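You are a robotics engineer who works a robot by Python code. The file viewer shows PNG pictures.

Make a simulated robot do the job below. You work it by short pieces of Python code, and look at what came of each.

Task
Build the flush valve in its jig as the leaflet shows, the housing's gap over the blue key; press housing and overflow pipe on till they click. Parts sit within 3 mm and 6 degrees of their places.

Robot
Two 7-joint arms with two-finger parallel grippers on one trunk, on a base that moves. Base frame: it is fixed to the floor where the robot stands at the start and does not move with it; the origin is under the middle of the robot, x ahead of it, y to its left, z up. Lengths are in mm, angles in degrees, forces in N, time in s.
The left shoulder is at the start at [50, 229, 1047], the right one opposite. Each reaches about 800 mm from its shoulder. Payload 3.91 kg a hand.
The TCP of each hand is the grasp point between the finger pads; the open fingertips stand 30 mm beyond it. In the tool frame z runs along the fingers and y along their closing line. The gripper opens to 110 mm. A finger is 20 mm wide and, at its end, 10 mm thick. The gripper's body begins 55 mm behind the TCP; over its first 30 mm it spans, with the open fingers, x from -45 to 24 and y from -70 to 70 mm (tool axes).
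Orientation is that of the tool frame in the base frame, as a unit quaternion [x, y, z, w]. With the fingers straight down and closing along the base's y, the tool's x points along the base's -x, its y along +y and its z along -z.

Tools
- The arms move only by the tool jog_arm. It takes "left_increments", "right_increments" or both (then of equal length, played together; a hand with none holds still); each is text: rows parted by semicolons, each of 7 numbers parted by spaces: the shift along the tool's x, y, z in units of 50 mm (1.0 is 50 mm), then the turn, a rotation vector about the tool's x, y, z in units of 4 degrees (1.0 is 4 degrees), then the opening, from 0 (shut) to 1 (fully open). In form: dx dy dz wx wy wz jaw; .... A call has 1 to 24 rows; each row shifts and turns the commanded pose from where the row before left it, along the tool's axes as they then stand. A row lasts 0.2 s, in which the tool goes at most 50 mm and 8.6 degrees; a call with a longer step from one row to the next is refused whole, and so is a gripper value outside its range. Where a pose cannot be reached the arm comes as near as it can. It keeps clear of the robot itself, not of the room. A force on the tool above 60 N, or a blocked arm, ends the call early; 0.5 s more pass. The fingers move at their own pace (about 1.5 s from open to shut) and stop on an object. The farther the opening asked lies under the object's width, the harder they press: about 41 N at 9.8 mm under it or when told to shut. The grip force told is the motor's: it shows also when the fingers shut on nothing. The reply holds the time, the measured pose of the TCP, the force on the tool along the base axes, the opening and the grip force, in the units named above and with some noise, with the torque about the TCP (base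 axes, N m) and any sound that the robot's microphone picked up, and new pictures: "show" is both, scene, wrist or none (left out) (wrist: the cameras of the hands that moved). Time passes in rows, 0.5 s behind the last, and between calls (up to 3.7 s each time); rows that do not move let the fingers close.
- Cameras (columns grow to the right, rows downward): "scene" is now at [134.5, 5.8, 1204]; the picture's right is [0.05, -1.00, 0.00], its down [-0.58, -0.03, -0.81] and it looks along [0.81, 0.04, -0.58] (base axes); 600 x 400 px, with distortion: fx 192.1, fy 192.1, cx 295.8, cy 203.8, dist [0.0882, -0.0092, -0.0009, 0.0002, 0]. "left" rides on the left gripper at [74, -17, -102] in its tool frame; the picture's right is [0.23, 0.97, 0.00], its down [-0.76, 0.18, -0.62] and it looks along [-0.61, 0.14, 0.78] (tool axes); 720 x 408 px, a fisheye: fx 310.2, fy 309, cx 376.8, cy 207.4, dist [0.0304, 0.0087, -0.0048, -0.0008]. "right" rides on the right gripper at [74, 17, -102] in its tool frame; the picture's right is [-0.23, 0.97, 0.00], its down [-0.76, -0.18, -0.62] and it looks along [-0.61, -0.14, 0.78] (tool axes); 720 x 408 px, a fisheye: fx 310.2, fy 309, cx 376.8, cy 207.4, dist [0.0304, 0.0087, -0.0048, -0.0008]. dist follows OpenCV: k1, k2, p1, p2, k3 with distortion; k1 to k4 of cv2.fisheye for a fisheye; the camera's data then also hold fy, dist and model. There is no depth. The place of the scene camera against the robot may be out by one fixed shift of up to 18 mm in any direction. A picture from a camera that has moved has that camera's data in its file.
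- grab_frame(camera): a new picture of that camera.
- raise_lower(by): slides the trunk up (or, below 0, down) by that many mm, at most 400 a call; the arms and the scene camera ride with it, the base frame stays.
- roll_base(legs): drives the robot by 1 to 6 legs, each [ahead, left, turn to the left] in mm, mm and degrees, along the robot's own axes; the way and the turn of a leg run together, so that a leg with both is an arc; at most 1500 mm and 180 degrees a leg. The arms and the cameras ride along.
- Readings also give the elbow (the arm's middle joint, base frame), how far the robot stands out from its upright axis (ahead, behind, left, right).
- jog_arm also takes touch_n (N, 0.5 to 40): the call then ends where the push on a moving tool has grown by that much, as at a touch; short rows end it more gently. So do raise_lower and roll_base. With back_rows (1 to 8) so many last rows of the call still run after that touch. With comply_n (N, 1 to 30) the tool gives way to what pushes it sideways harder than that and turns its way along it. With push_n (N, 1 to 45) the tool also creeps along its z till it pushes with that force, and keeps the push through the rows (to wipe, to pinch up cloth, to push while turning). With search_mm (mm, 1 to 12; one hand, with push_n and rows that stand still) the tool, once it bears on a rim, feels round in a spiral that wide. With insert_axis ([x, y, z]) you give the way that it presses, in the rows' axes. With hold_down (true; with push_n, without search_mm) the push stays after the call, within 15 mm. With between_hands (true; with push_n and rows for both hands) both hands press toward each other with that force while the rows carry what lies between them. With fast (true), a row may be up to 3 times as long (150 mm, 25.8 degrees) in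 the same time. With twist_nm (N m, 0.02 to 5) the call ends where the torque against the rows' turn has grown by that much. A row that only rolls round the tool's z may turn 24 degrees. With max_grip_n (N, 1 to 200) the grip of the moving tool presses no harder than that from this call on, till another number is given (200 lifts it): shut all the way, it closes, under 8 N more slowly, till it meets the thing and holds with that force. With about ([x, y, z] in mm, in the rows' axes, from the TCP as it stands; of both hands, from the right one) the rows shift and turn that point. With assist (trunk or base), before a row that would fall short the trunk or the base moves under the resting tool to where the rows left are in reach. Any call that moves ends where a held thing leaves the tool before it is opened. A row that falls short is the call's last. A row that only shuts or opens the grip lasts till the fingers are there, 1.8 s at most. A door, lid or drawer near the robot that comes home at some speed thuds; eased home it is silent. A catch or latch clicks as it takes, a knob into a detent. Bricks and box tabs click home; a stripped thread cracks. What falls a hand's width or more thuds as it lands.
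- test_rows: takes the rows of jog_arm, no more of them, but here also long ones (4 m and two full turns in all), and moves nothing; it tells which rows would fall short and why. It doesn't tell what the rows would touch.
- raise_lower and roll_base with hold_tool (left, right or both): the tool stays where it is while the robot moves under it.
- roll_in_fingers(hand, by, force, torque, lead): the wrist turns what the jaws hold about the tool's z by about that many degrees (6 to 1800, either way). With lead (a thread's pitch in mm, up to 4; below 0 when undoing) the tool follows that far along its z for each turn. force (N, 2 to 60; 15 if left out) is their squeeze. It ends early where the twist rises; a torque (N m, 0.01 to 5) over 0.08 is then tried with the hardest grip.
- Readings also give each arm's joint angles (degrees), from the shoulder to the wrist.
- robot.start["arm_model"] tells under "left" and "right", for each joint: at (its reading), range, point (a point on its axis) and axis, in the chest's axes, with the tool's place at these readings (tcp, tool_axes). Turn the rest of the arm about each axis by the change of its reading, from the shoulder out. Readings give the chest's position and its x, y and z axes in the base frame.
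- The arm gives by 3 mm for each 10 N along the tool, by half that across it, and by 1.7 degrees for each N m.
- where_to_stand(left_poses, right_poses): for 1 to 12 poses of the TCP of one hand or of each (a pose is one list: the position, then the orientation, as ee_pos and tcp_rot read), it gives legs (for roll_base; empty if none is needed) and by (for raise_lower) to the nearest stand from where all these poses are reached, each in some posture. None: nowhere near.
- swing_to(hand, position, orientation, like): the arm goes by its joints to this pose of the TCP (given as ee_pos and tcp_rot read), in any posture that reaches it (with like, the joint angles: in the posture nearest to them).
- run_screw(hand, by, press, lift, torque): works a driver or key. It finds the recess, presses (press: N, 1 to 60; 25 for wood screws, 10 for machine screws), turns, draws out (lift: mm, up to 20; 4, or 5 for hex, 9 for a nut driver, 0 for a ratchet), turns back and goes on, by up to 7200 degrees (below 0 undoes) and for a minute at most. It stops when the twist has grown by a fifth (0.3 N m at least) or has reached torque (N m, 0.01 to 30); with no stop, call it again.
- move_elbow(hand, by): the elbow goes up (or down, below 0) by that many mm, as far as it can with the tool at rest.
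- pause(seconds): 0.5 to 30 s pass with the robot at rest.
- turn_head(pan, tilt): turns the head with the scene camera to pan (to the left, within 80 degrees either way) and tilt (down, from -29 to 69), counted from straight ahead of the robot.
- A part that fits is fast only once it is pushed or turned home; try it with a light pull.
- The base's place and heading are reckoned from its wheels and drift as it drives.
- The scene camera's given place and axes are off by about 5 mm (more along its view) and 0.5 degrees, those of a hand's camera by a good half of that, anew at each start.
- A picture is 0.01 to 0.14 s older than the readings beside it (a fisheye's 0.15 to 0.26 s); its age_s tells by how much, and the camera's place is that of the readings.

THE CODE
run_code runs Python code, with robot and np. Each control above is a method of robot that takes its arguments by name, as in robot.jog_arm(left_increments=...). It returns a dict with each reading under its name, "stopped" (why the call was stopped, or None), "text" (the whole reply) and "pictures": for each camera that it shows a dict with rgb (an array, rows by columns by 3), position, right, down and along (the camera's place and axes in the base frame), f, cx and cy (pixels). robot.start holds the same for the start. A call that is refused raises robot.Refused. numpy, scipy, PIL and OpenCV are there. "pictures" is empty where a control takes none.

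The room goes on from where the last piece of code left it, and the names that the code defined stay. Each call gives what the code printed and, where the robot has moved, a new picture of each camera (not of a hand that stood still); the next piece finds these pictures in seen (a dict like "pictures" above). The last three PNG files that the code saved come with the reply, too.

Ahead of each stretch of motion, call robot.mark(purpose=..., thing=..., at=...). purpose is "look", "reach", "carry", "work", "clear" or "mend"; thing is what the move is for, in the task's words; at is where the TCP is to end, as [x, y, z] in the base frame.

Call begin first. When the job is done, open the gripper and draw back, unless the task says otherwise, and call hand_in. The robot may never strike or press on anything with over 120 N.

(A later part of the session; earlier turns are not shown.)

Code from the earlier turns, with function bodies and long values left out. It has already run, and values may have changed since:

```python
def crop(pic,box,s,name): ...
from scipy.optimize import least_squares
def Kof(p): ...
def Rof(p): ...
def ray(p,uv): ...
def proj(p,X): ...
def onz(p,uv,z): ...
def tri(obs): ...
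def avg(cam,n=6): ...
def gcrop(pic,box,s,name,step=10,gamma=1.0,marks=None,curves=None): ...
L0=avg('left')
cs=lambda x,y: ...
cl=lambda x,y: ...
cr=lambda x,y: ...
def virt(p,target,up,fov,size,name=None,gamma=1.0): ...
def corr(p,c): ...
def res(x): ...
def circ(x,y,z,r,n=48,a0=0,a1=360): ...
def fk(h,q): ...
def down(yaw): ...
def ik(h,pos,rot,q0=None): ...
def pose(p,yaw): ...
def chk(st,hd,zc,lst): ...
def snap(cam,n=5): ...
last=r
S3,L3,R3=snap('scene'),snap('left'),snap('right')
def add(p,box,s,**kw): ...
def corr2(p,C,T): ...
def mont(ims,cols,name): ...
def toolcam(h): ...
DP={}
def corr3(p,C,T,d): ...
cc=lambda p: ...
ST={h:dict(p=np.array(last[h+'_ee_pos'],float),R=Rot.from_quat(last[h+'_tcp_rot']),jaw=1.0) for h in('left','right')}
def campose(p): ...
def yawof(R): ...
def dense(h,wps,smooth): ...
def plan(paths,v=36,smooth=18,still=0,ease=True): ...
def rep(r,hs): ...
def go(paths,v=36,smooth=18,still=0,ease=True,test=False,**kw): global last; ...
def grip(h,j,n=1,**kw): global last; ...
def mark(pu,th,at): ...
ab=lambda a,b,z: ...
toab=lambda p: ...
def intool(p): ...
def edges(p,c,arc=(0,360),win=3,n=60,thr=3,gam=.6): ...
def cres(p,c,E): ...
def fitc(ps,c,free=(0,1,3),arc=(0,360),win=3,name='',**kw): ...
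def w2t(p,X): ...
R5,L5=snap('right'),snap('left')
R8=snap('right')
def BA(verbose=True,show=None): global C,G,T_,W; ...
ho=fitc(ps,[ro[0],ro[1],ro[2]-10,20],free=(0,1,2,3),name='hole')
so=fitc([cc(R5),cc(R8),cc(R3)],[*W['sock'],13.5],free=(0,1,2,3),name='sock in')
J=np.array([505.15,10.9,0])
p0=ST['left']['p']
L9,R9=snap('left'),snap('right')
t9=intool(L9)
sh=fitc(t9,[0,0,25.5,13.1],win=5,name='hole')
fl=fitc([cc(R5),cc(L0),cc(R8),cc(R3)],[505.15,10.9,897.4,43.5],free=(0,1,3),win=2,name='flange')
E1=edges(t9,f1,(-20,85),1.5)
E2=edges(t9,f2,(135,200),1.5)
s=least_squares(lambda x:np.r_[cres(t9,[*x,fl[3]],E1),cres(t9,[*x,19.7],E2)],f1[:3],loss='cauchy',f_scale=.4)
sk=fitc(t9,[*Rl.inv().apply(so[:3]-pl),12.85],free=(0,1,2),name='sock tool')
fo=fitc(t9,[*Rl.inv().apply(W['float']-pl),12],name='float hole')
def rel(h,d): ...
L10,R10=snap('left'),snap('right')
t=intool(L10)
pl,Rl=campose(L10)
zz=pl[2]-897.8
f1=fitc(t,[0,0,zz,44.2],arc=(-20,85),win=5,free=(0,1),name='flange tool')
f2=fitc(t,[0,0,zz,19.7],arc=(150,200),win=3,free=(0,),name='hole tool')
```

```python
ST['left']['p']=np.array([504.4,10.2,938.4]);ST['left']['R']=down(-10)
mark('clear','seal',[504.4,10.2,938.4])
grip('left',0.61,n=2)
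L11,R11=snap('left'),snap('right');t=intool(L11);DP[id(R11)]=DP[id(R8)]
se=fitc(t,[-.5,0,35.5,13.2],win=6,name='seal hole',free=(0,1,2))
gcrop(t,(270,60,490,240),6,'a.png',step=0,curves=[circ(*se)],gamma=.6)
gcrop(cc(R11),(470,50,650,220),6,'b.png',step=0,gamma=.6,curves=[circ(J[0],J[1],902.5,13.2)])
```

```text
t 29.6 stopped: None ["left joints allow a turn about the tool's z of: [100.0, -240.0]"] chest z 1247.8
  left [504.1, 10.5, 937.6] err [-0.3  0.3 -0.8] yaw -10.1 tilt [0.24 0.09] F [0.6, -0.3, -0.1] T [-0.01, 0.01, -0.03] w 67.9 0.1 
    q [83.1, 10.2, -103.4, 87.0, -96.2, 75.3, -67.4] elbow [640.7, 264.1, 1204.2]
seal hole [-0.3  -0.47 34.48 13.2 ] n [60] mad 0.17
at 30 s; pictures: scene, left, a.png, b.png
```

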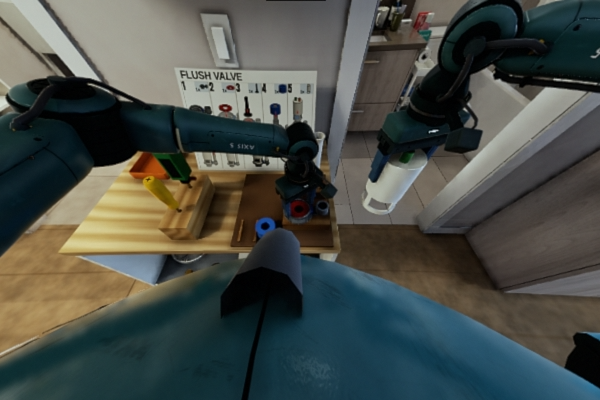

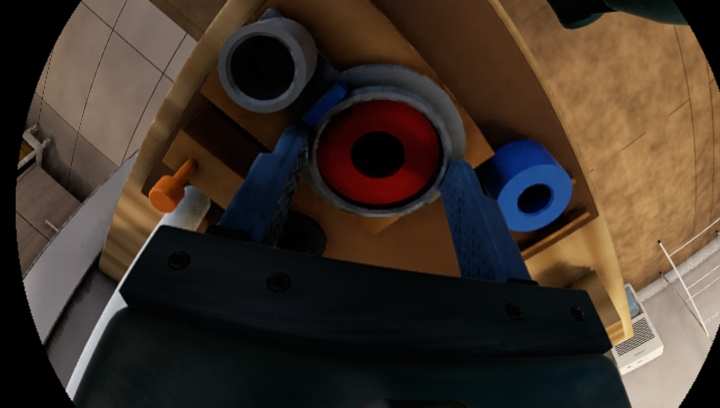

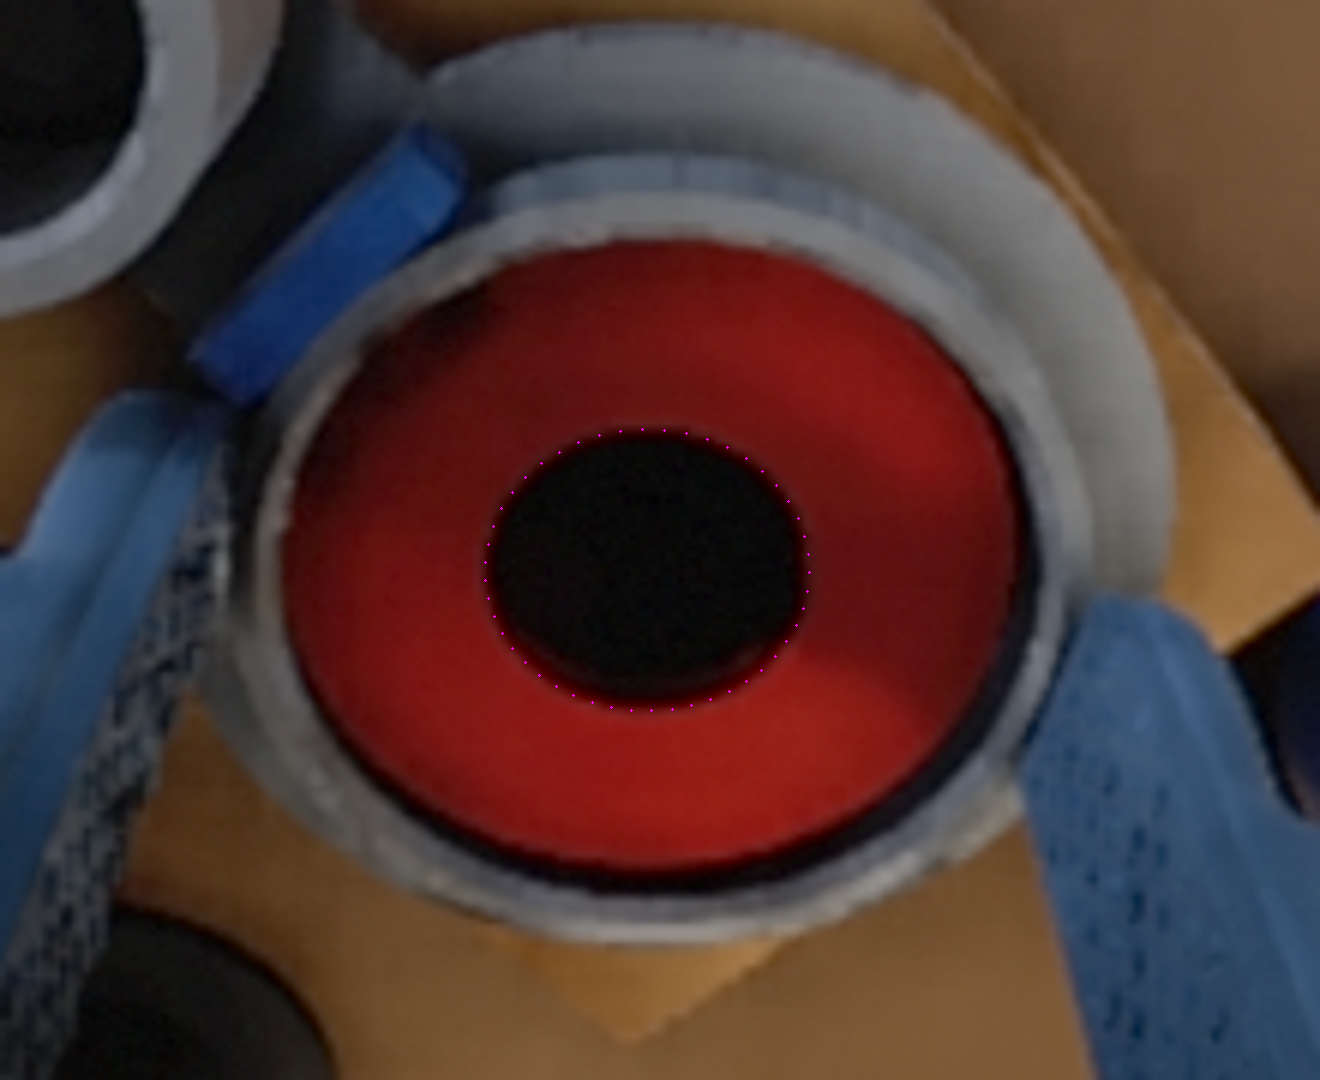

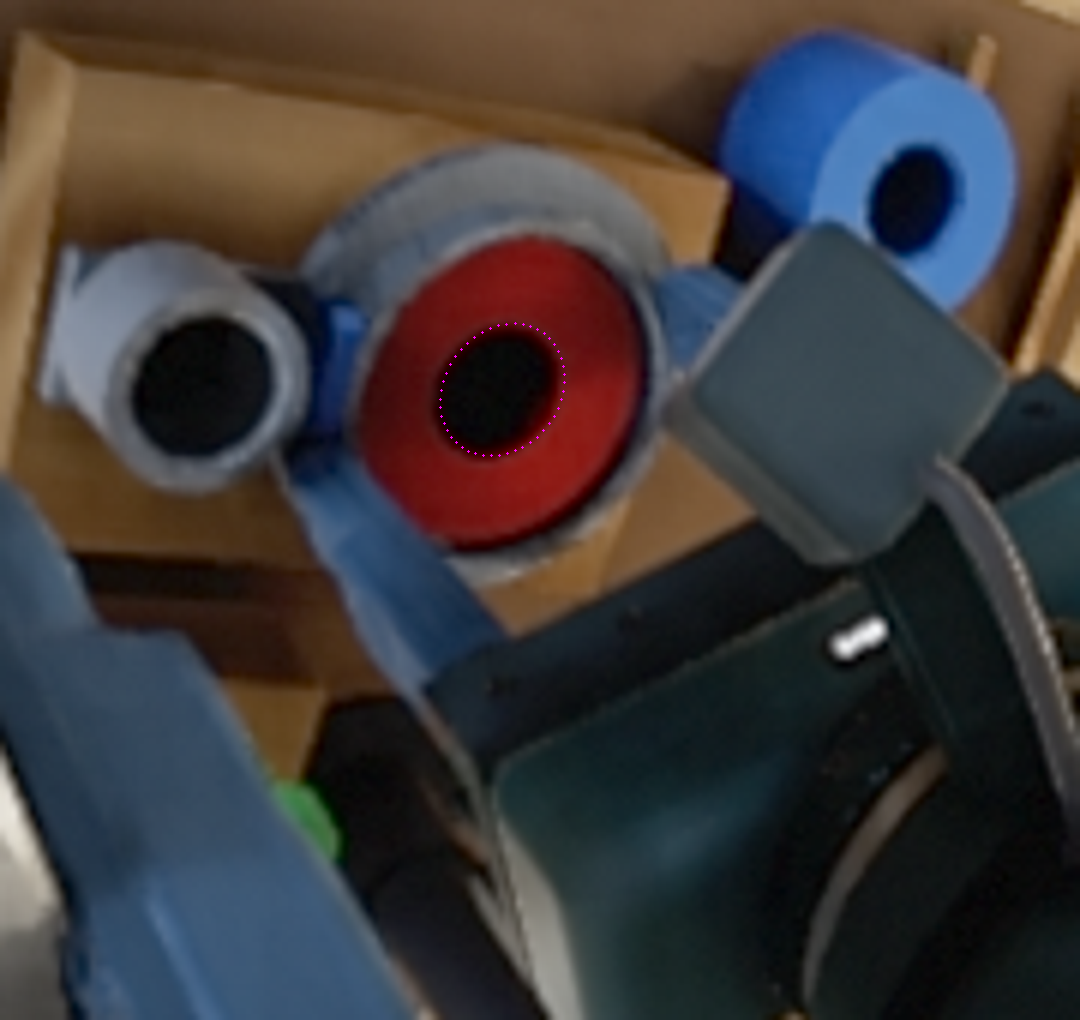

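```python
SP=W['stem']
mark('reach','stem',[SP[0],SP[1],978])
p0=ST['left']['p']
go({'left':[(p0+[5,-3,40],-8,.58),([SP[0]-25,SP[1]+16,1022],20,.48),([SP[0],SP[1],1014],25,.48)]},v=34,smooth=12,still=1)
L12=snap('left');t=intool(L12);pl,Rl=campose(L12);print(pl)
c0=Rl.inv().apply(SP+[0,0,1]-pl)
st_=fitc(t,[*c0,9.5],win=5,name='stem top',arc=(100,260))
di=fitc(t,[c0[0],c0[1],pl[2]-864,29],win=4,name='disc',arc=(-110,110),gam=.4,thr=1.5)
gcrop(t,(280,30,480,220),6,'a.png',step=0,curves=[circ(*st_),circ(*di)],gamma=.45)
```

```text
t 31.7 stopped: None ["left joints allow a turn about the tool's z of: [110.0, -230.0]"] chest z 1247.8
  left [605.5, -55.5, 1013.4] err [-0.46 -0.3  -0.6 ] yaw 25.0 tilt [-0.11 -0.02] F [0.8, -1.2, 0.8] T [0.0, 0.03, -0.02] w 53.0 0.1 
    q [88.4, 5.2, -96.8, 58.9, -87.7, 83.4, -57.1] elbow [628.8, 240.7, 1235.0]
[ 606.94  -55.01 1013.95]
stem top [-5.35  1.06 41.2   5.79] n [29] mad 0.19
disc [  0.48   0.02 149.95  27.59] n [44] mad 0.51
at 32 s; pictures: scene, left, a.png
```

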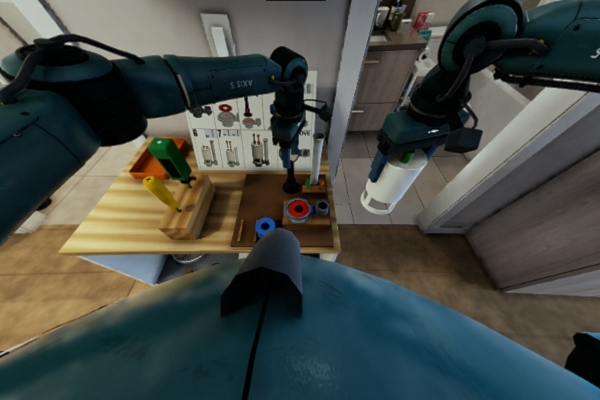

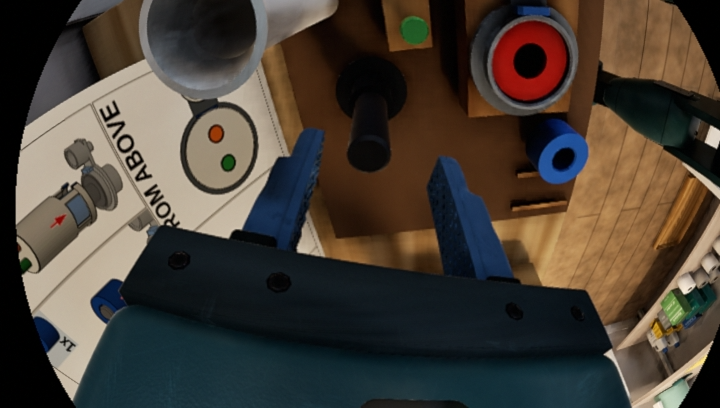

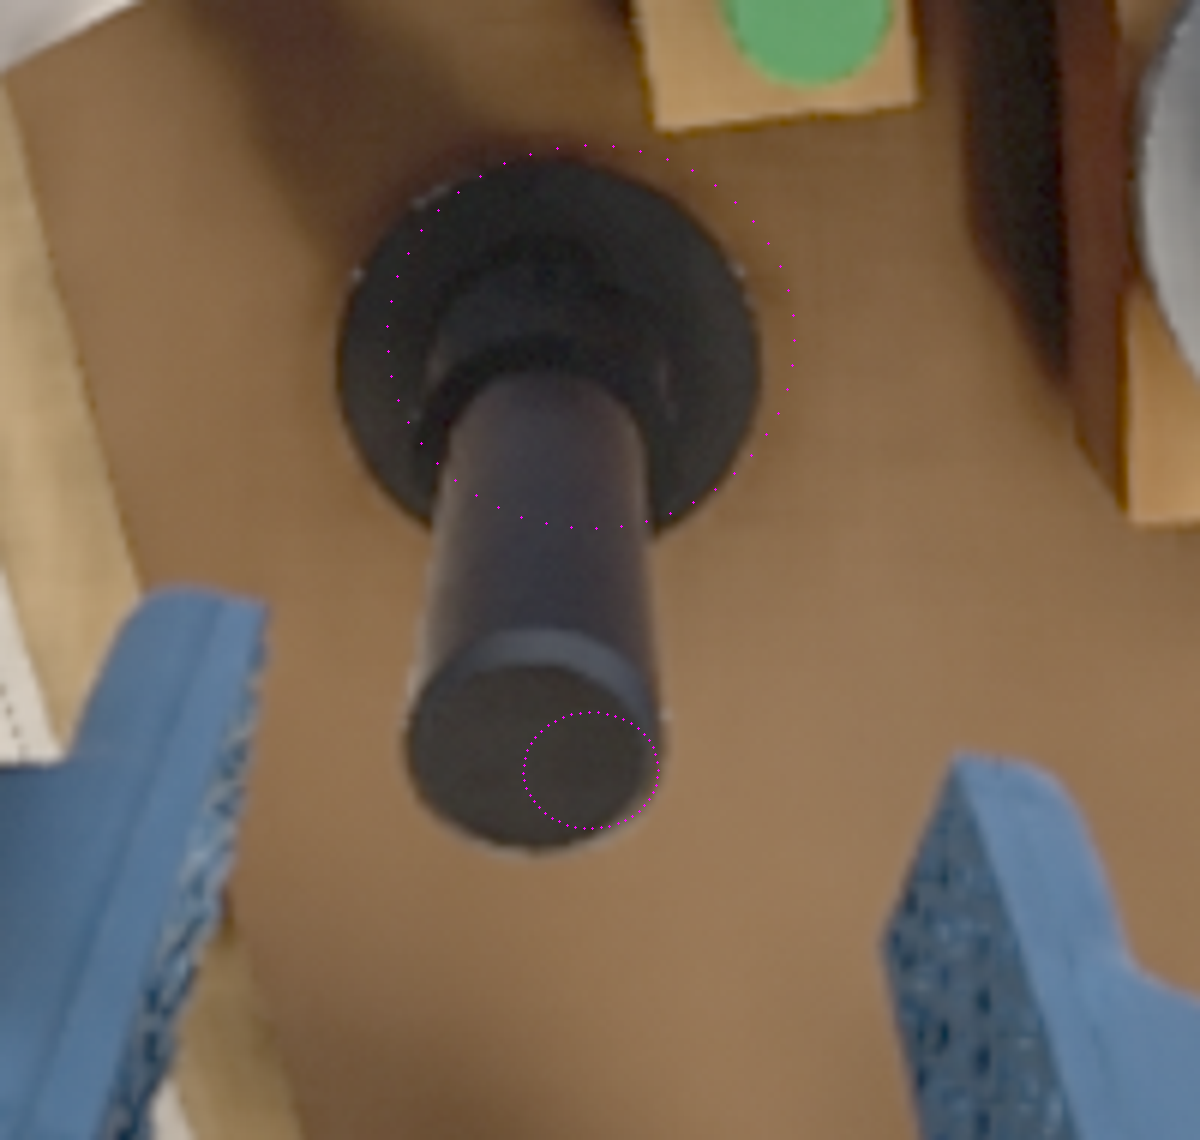

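```python
L12=snap('left');t=intool(L12)
def fromuv(p,box,s,xy,z): return onz(p,(box[0]+xy[0]/s-.5,box[1]+xy[1]/s-.5),z)
c1=fromuv(t,(280,30),6,(531,757),41);c2=fromuv(t,(280,30),6,(549,360),150)
st_=fitc(t,[*c1,10],win=2,name='stem top')
di=fitc(t,[*c2,29],win=3,name='disc',arc=(-150,130),gam=.4,thr=1.5)
print(pl+Rl.apply(st_[:3]),pl+Rl.apply(di[:3]))
gcrop(cc(L12),(120,0,620,260),2.6,'a.png',step=20,gamma=.6,marks=[W[k] for k in W]+[[J[0],J[1],903]])
gcrop(cc(L11),(130,0,620,270),2.6,'b.png',step=20,gamma=.5,marks=[W[k] for k in W],curves=[circ(SP[0],SP[1],864,29)])
```

```text
stem top [-5.24 -4.04 41.    9.39] n [45] mad 0.15
disc [ -4.69  -4.75 150.    29.25] n [58] mad 0.20
[613.26 -56.42 972.93] [612.73 -57.21 863.93]
at 32 s; pictures: a.png, b.png
```

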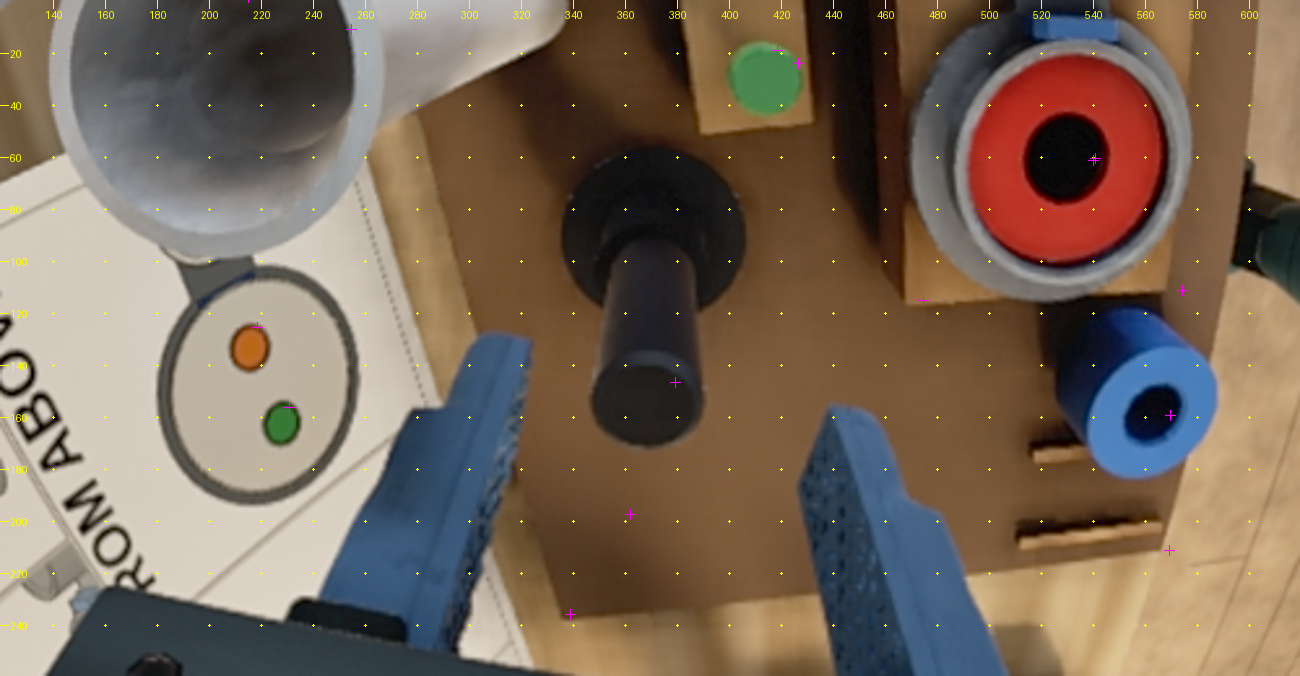

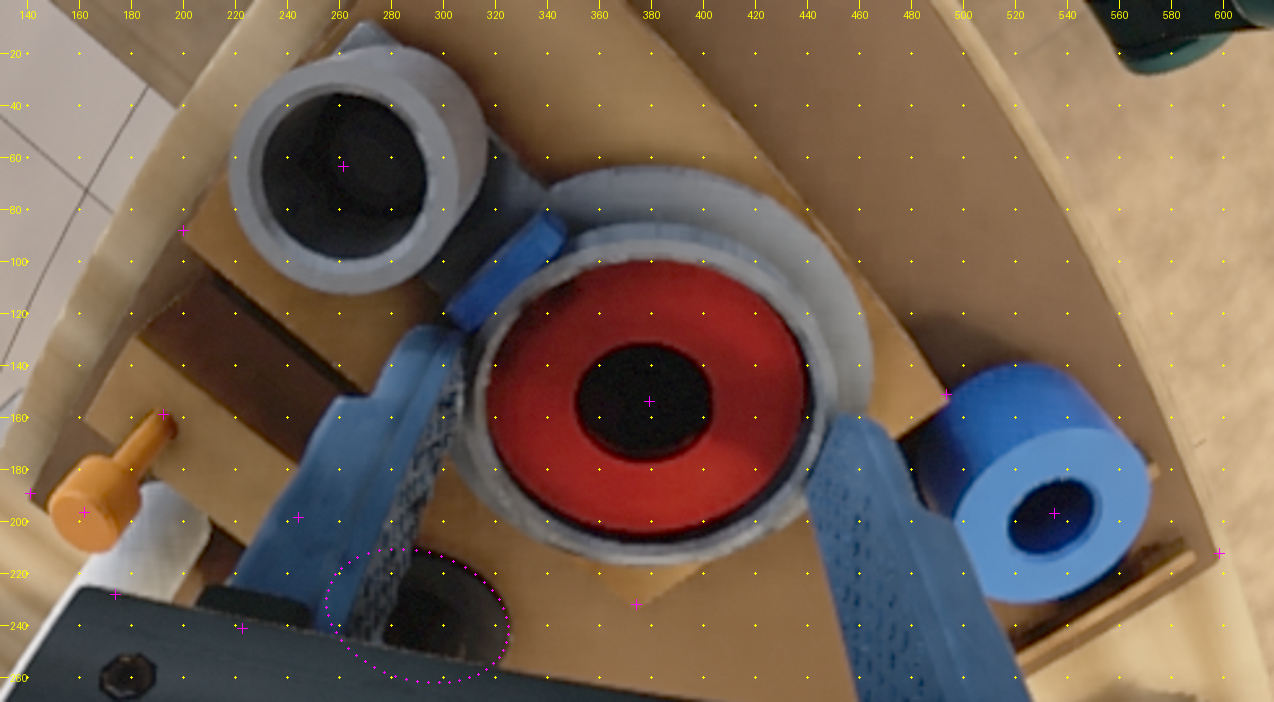

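```python
print(L12['age_s'])
r=robot.pause(seconds=0.5); rep(r,['left'])
L13=snap('left');t=intool(L13);pl,Rl=campose(L13);print(pl,L13['age_s'],np.abs(L13['rgbf']-L12['rgbf']).mean())
gcrop(cc(L13),(120,0,620,260),2.6,'a.png',step=20,gamma=.6,marks=[W[k] for k in W]+[[J[0],J[1],903]])
R13=snap('right');DP[id(R13)]=DP[id(R8)]
gcrop(cc(R13),(450,0,700,280),4,'c.png',step=20,gamma=.6,marks=[W[k] for k in W])
```

```text
0.251
t 32.2 stopped: None [] chest z 1247.8
  left [605.4, -55.3, 1013.3] err [-0.56 -0.1  -0.7 ] yaw 25.0 tilt [ 0.02 -0.11] F [-0.6, -0.2, 0.5] T [0.01, 0.02, -0.02] w 53.0 0.2 
    q [88.4, 5.3, -96.8, 59.2, -87.8, 83.3, -57.0] elbow [629.9, 246.3, 1238.2]
[ 607.12  -56.1  1012.61] 0.228 11.27932
at 32 s; pictures: scene, a.png, c.png
```

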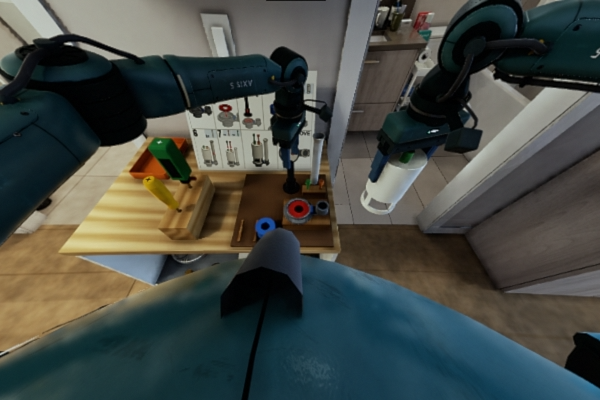

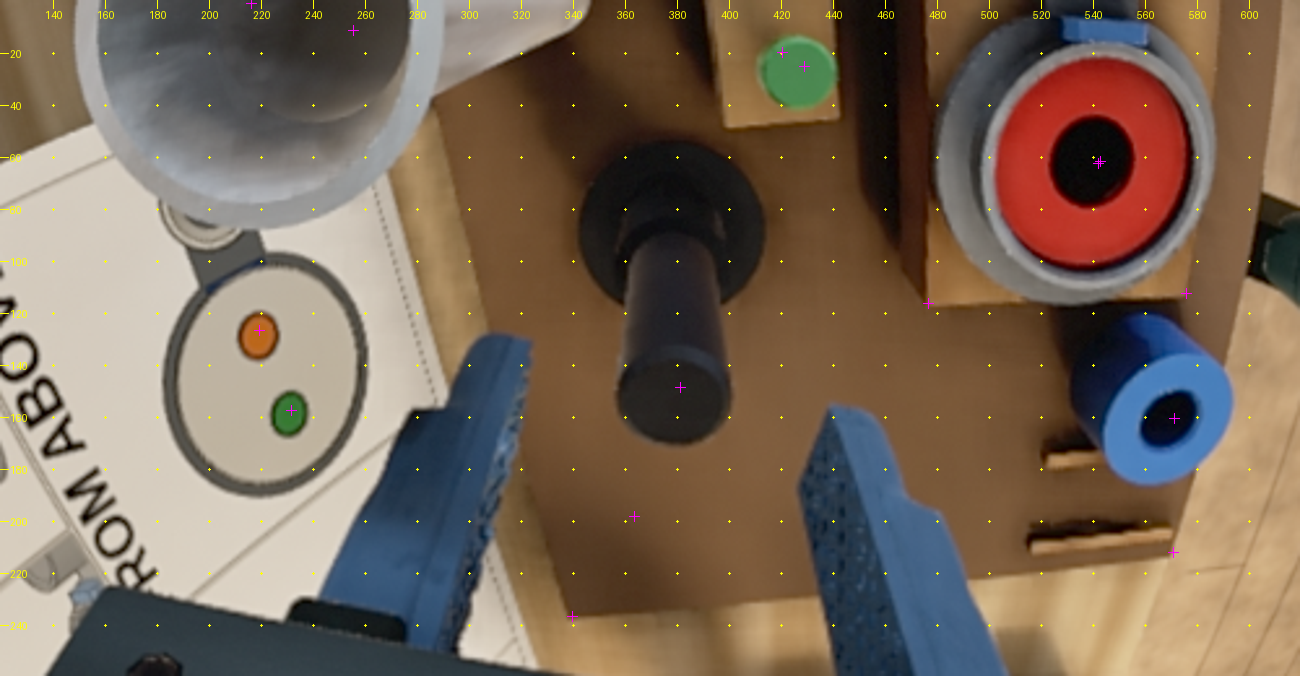

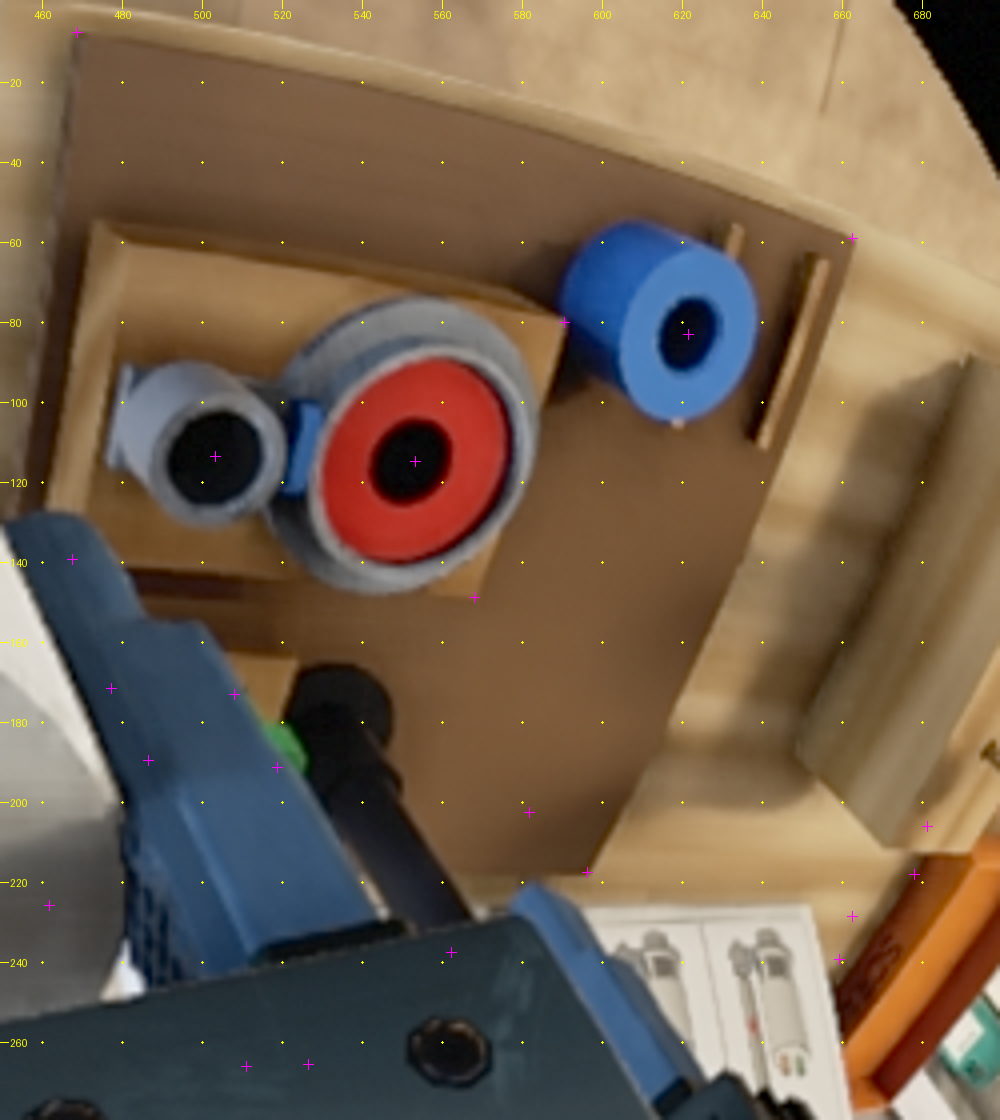

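```python
add(L13,(120,0),2.6,green=(801,70),leafo=(258,336),leafg=(289,414),matF=(567,616),matL=(1175,556),jigL=(1183,296),jigfar=(928,305),float=(1170,420),stem=(674,400))
add(L11,(130,0),2.6,orange=(85,518),matR=(30,498),jigR=(182,236),jigL=(950,399),jigfar=(638,608),float=(1054,517),matL=(1219,558),sock=(344,176))
BA(show=['stem','float','sock','green','orange','pipe','matF'])
t=intool(L13)
st_=fitc(t,[*fromuv(t,(120,0),2.6,(674,400),40.5),9.4],win=2,name='stem top')
di=fitc(t,[*fromuv(t,(120,0),2.6,(672,232),149),29],win=3,name='disc',arc=(-150,130),gam=.4,thr=1.5)
def look(*cams,n=5,wait=.5):
    global last
    if wait: last=robot.pause(seconds=wait)
    o=[snap(c,n) for c in cams]; return o[0] if len(o)==1 else o
d=(st_[:2]+di[:2])/2
assert np.linalg.norm(d)<4
tp=rel('left',[d[0],d[1],35])
go({'left':[(tp,None,.33)]},v=16)
L14=look('left');t=intool(L14)
st_=fitc(t,[0,0,5.5,9.4],win=5,name='stem top')
di=fitc(t,[0,0,114,29.2],win=4,name='disc',arc=(-130,110),gam=.4,thr=1.5)
gcrop(t,(280,40,480,230),6,'a.png',step=0,curves=[circ(*st_),circ(*di)],gamma=.45)
```

```text
[[ 6.48  9.66  3.39 -0.   -0.17  0.06]
 [-1.22 -0.9   3.99 -0.23  0.1  -0.2 ]
 [ 1.85 -2.05  0.99 -0.31  0.29  0.32]] [3.14 0.65 0.23] [  9.67  55.57  29.4   23.05  25.31  46.11 -63.87] 261.0375599775556 254
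sd [0.18 0.46 0.9  0.09 0.07 0.05 0.2  0.45 0.91 0.08 0.07 0.05]
orange [516.52 -98.25 930.54] [0.59 0.51 0.99] [0.9, 0.3, 1.1, 0.8, 0.5, 0.2, 0.1, 0.7, 0.1, 0.5, 0.1]
green [544.82 -70.06 931.05] [0.57 0.45 0.98] [0.6, 0.4, 0.6, 0.4, 0.9, 0.6, 0.4, 0.4, 0.2, 0.3, 0.2]
float [535.24 112.33 890.55] [0.62 0.51 1.04] [0.3, 0.3, 0.6, 0.4, 0.1, 0.3, 0.3, 0.2]
sock [457.54 -37.52 920.4 ] [0.57 0.43 1.02] [0.4, 0.8, 0.3, 0.5, 0.1, 0.3, 0.1, 0.3]
stem [607.11 -54.72 972.79] [0.61 0.47 1.  ] [0.3, 0.3, 0.8, 1.2, 1.2, 0.4, 0.8]
matF [769.16  16.31 858.44] [0.8  0.52 1.02] [0.3, 0.5, 0.2, 0.2, 0.2, 0.8, 1.0]
pipe [ 569.25 -130.17 1044.84] [0.64 0.74 1.08] [0.9, 1.0, 0.6, 0.1, 0.6]
stem top [-3.01  1.03 40.5   9.63] n [48] mad 0.22
disc [ -1.59   0.34 149.    29.44] n [60] mad 0.19
t 33.2 stopped: None ["left joints allow a turn about the tool's z of: [110.0, -230.0]"] chest z 1247.8
  left [607.5, -54.2, 977.8] err [-0.26 -0.6  -1.2 ] yaw 25.0 tilt [0. 0.] F [-0.1, -0.4, -0.6] T [-0.01, 0.03, -0.01] w 36.3 0.0 
    q [85.1, 4.7, -98.3, 57.5, -89.4, 80.2, -57.8] elbow [624.8, 240.8, 1216.7]
stem top [-1.9   0.82  5.5   9.67] n [53] mad 0.20
disc [ -0.55  -0.07 114.    29.4 ] n [57] mad 0.30
at 34 s; pictures: scene, left, a.png
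```

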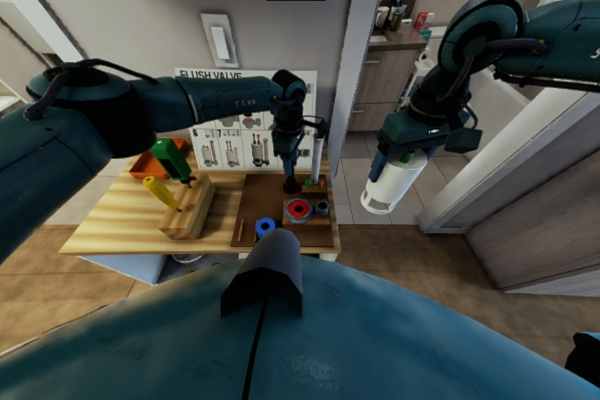

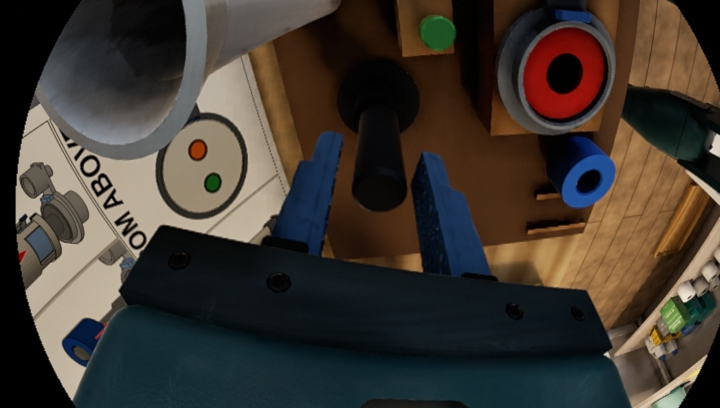

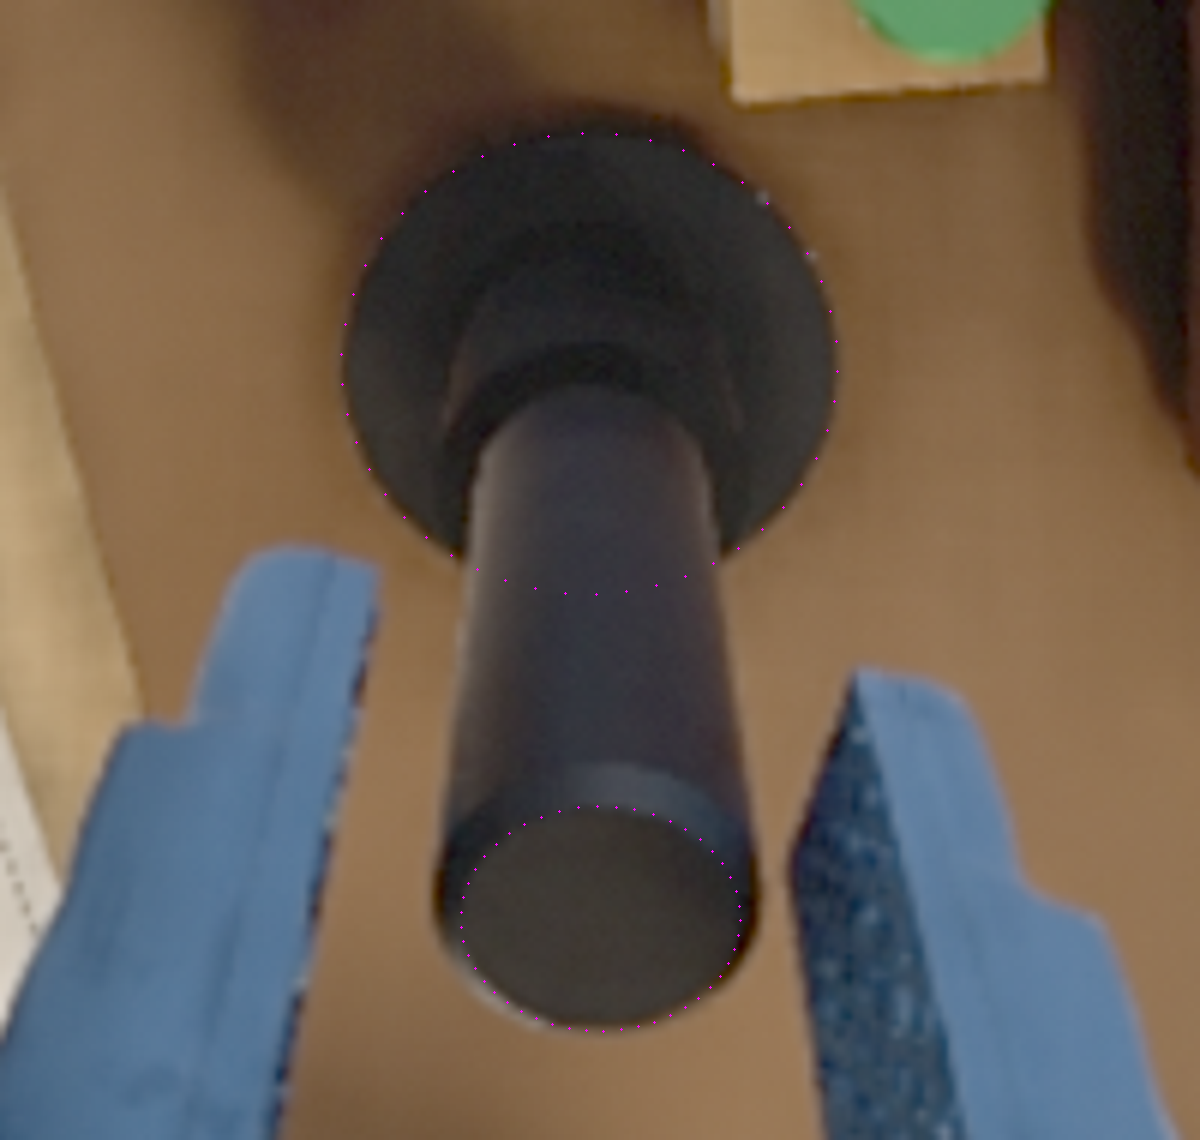

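```python
grip('left',0.0,max_grip_n=30)
assert 17<last['left_gripper_width']<25
ST['left']['p']=np.array([607.7,-54.0,978.4])
J=np.array([505.4,10.7,0])
mark('carry','stem',[J[0],J[1],1022])
p0=ST['left']['p']
go({'left':[(p0+[0,2,55],None),(ab(27,80,1062),20),(ab(2,6,1060),10),(ab(0,0,1033),10)]},v=28,smooth=11)
L15,R15=look('left','right');t=intool(L15);DP[id(R15)]=DP[id(R8)];pl,Rl=campose(L15);rep(last,['left']);print(pl)
st_=fitc(t,[0,0,3.7,9.5],win=5,name='stem top')
di=fitc(t,[0,0,114,29.4],win=4,name='disc',arc=(-130,110),gam=.4,thr=1.5,free=(0,1))
f1=fitc(t,[0,0,pl[2]-897.8,44.2],arc=(0,120),win=5,free=(0,1),name='flange tool')
gcrop(t,(300,30,460,190),7,'a.png',step=0,curves=[circ(*st_),circ(*di),circ(*f1)],gamma=.5)
gcrop(cc(R15),(490,60,630,200),8,'b.png',step=0,gamma=.5,curves=[circ(J[0],J[1],pl[2]-114,29.4),circ(J[0],J[1],897.8,44.2)])
```

```text
t 35.1 stopped: None ["left joints allow a turn about the tool's z of: [110.0, -230.0]"] chest z 1247.8
  left [607.9, -54.0, 978.1] err [ 0.14 -0.4  -0.9 ] yaw 25.0 tilt [ 0.02 -0.11] F [-0.3, 0.2, 0.5] T [0.01, 0.0, 0.0] w 21.6 23.8 
    q [85.1, 4.8, -98.2, 57.6, -89.4, 80.1, -57.8] elbow [625.1, 241.9, 1220.2]
t 37.6 stopped: None ["left joints allow a turn about the tool's z of: [120.0, -220.0]"] chest z 1247.8
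  left [503.0, 11.4, 1032.0] err [-2.4  0.7 -1. ] yaw 10.1 tilt [ 0.02 -0.23] F [0.5, -0.5, -1.1] T [0.02, 0.01, 0.01] w 21.6 24.1 
    q [91.2, 12.5, -96.0, 91.9, -89.1, 84.1, -46.3] elbow [651.7, 269.4, 1253.3]
t 38.1 stopped: None [] chest z 1247.8
  left [503.0, 11.5, 1031.6] err [-2.4  0.8 -1.4] yaw 10.1 tilt [ 0.02 -0.23] F [0.2, 1.2, -0.6] T [0.0, 0.02, 0.03] w 21.6 23.8 
    q [91.1, 12.5, -96.0, 92.0, -89.2, 84.0, -46.3] elbow [651.7, 269.4, 1253.3]
[ 504.8    12.24 1032.58]
stem top [ 0.18 -0.24  3.7   9.35] n [46] mad 0.22
disc [  1.01  -0.18 114.    29.4 ] n [49] mad 0.21
flange tool [ -1.23  -0.69 134.78  44.2 ] n [60] mad 0.20
at 38 s; pictures: scene, left, a.png, b.png
```

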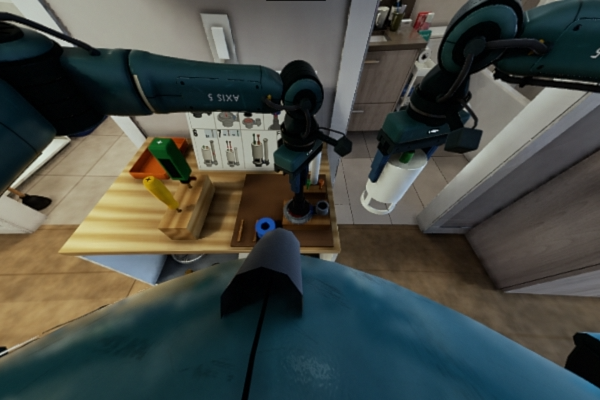

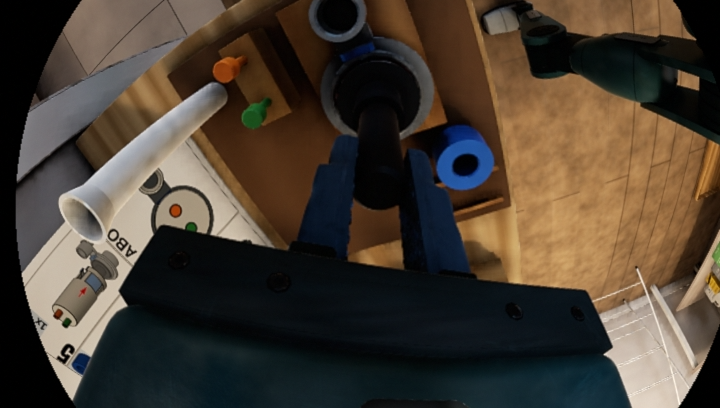

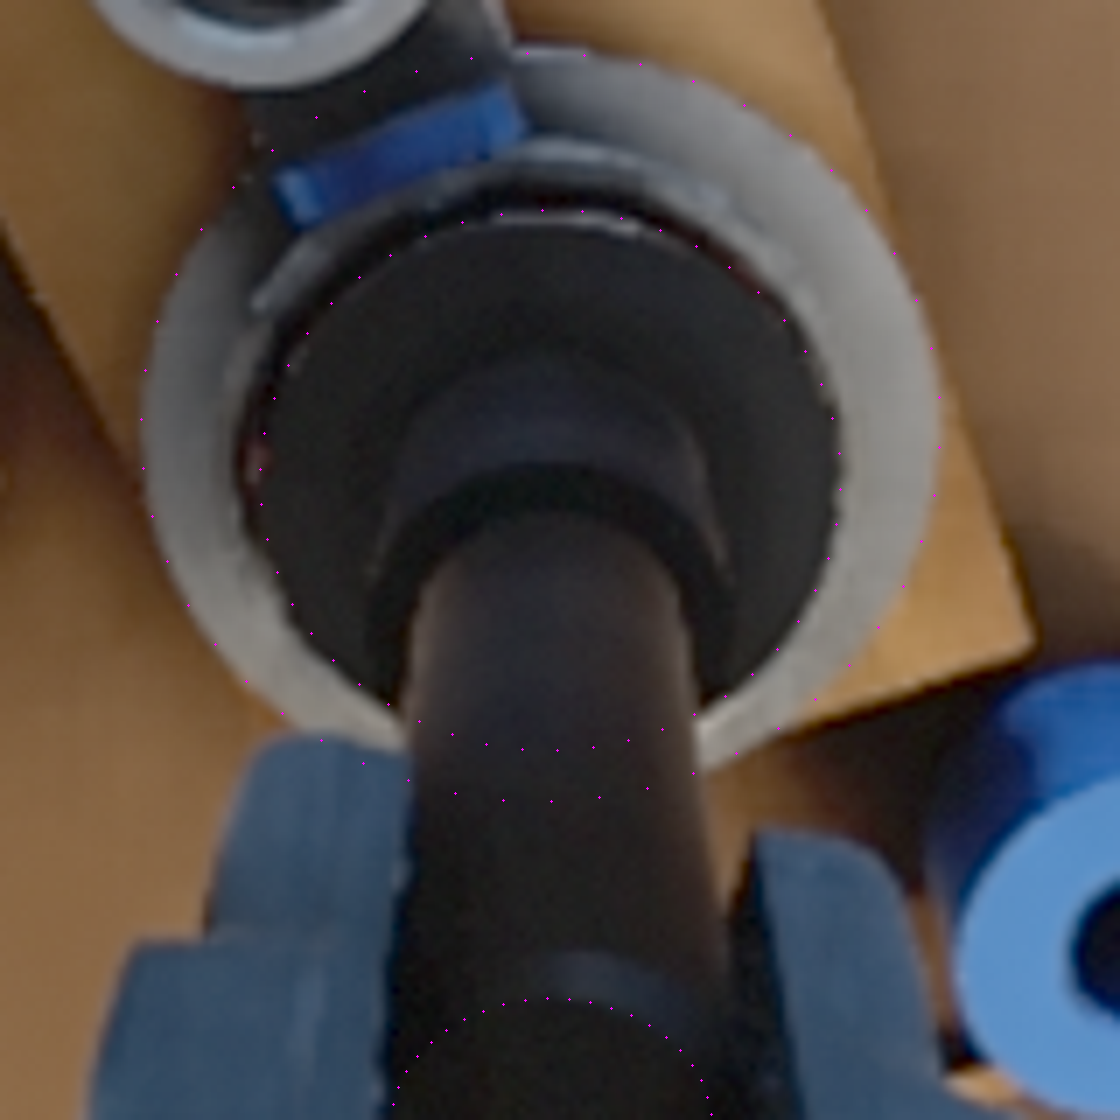

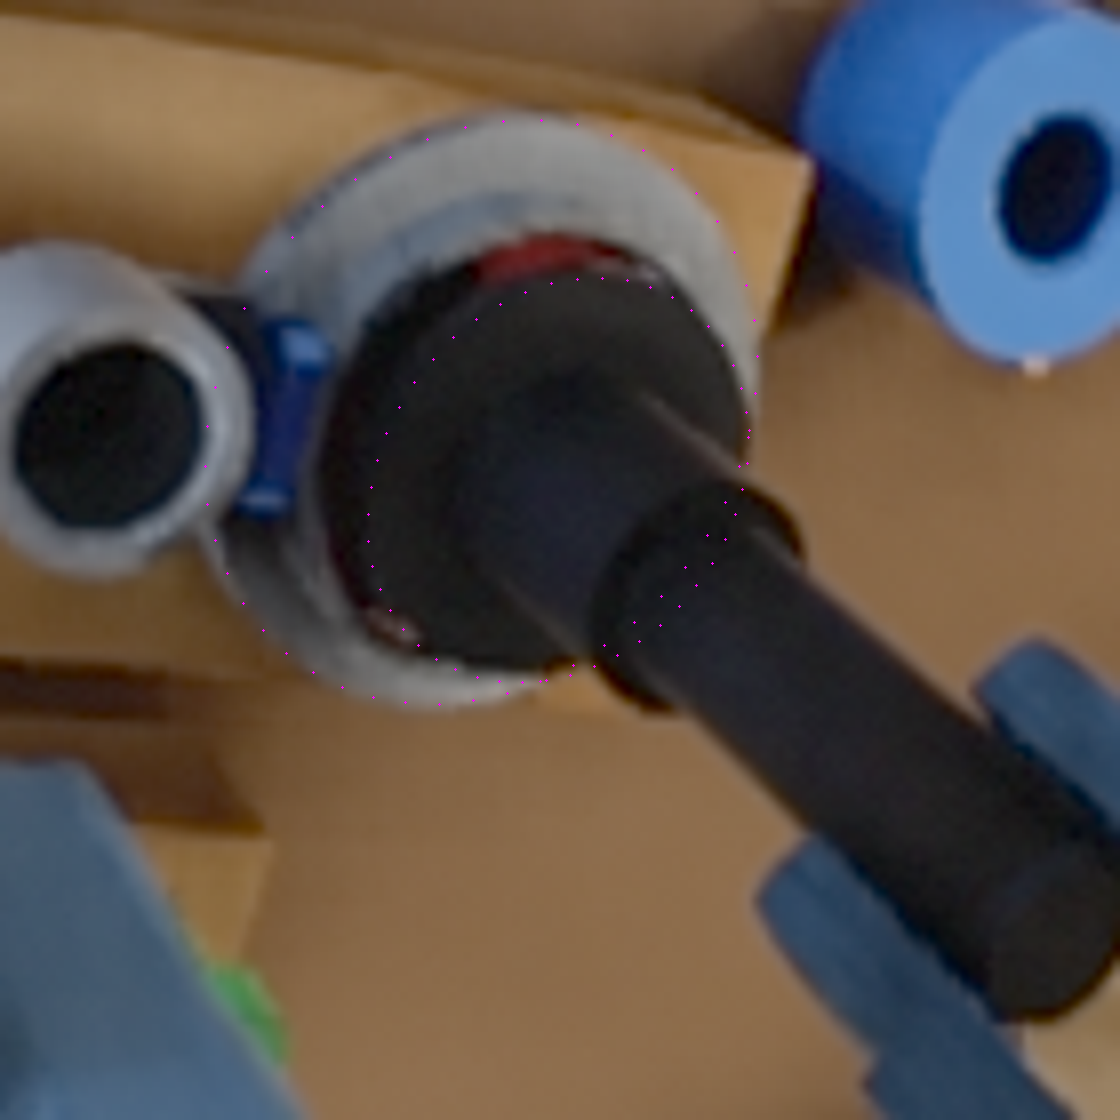

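```python
go({'left':[(rel('left',[-1.4,-.5,2]),None),(rel('left',[-1.4,-.5,15]),None)]},v=1.6,smooth=0,ease=False,touch_n=3)
L16=look('left');t=intool(L16);pl,Rl=campose(L16);rep(last,['left']);print(pl)
st_=fitc(t,[0,0,3.7,9.5],win=5,name='stem top')
f1=fitc(t,[0,0,pl[2]-897.8,44.2],arc=(0,120),win=5,free=(0,1),name='flange tool')
f2=fitc(t,f1,arc=(-130,130),win=2,free=(0,1,2),name='flange tool')
gcrop(t,(300,30,460,190),7,'a.png',step=0,curves=[circ(*st_),circ(*f2),circ(f2[0],f2[1],114,29.4)],gamma=.5)
```

```text
t 40.6 stopped: stopped in row 10 (left hand): the force on the tool changed by as much as was asked; the commanded pose now lies on the row's line, as far along as the tool got ["left joints allow a turn about the tool's z of: [120.0, -220.0]", "stopped in row 10 (left hand): the force on the tool changed by as much as was asked; the commanded pose now lies on the row's line, as far along as the tool got"] chest z 1247.8
  left [506.2, 11.4, 1020.6] err [-0.67  0.95  2.6 ] yaw 10.1 tilt [ 0.02 -0.23] F [0.4, 0.3, -0.2] T [0.02, -0.03, -0.05] w 21.6 24.0 
    q [90.1, 12.4, -96.8, 91.2, -90.2, 83.1, -46.8] elbow [651.2, 271.6, 1247.4]
t 41.2 stopped: None [] chest z 1247.8
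  left [506.2, 11.4, 1020.6] err [0. 0. 0.] yaw 10.1 tilt [ 0.02 -0.23] F [0.1, -0.1, 1.0] T [0.03, 0.0, -0.03] w 21.6 24.0 
    q [90.1, 12.4, -96.8, 91.2, -90.2, 83.1, -46.8] elbow [651.2, 271.6, 1247.4]
[ 506.87   12.19 1021.54]
stem top [ 0.16 -0.27  3.7   9.4 ] n [46] mad 0.22
flange tool [  0.92   0.91 123.74  44.2 ] n [60] mad 0.19
flange tool [  0.97   0.9  123.51  44.2 ] n [54] mad 0.21
at 41 s; pictures: scene, left, a.png
```

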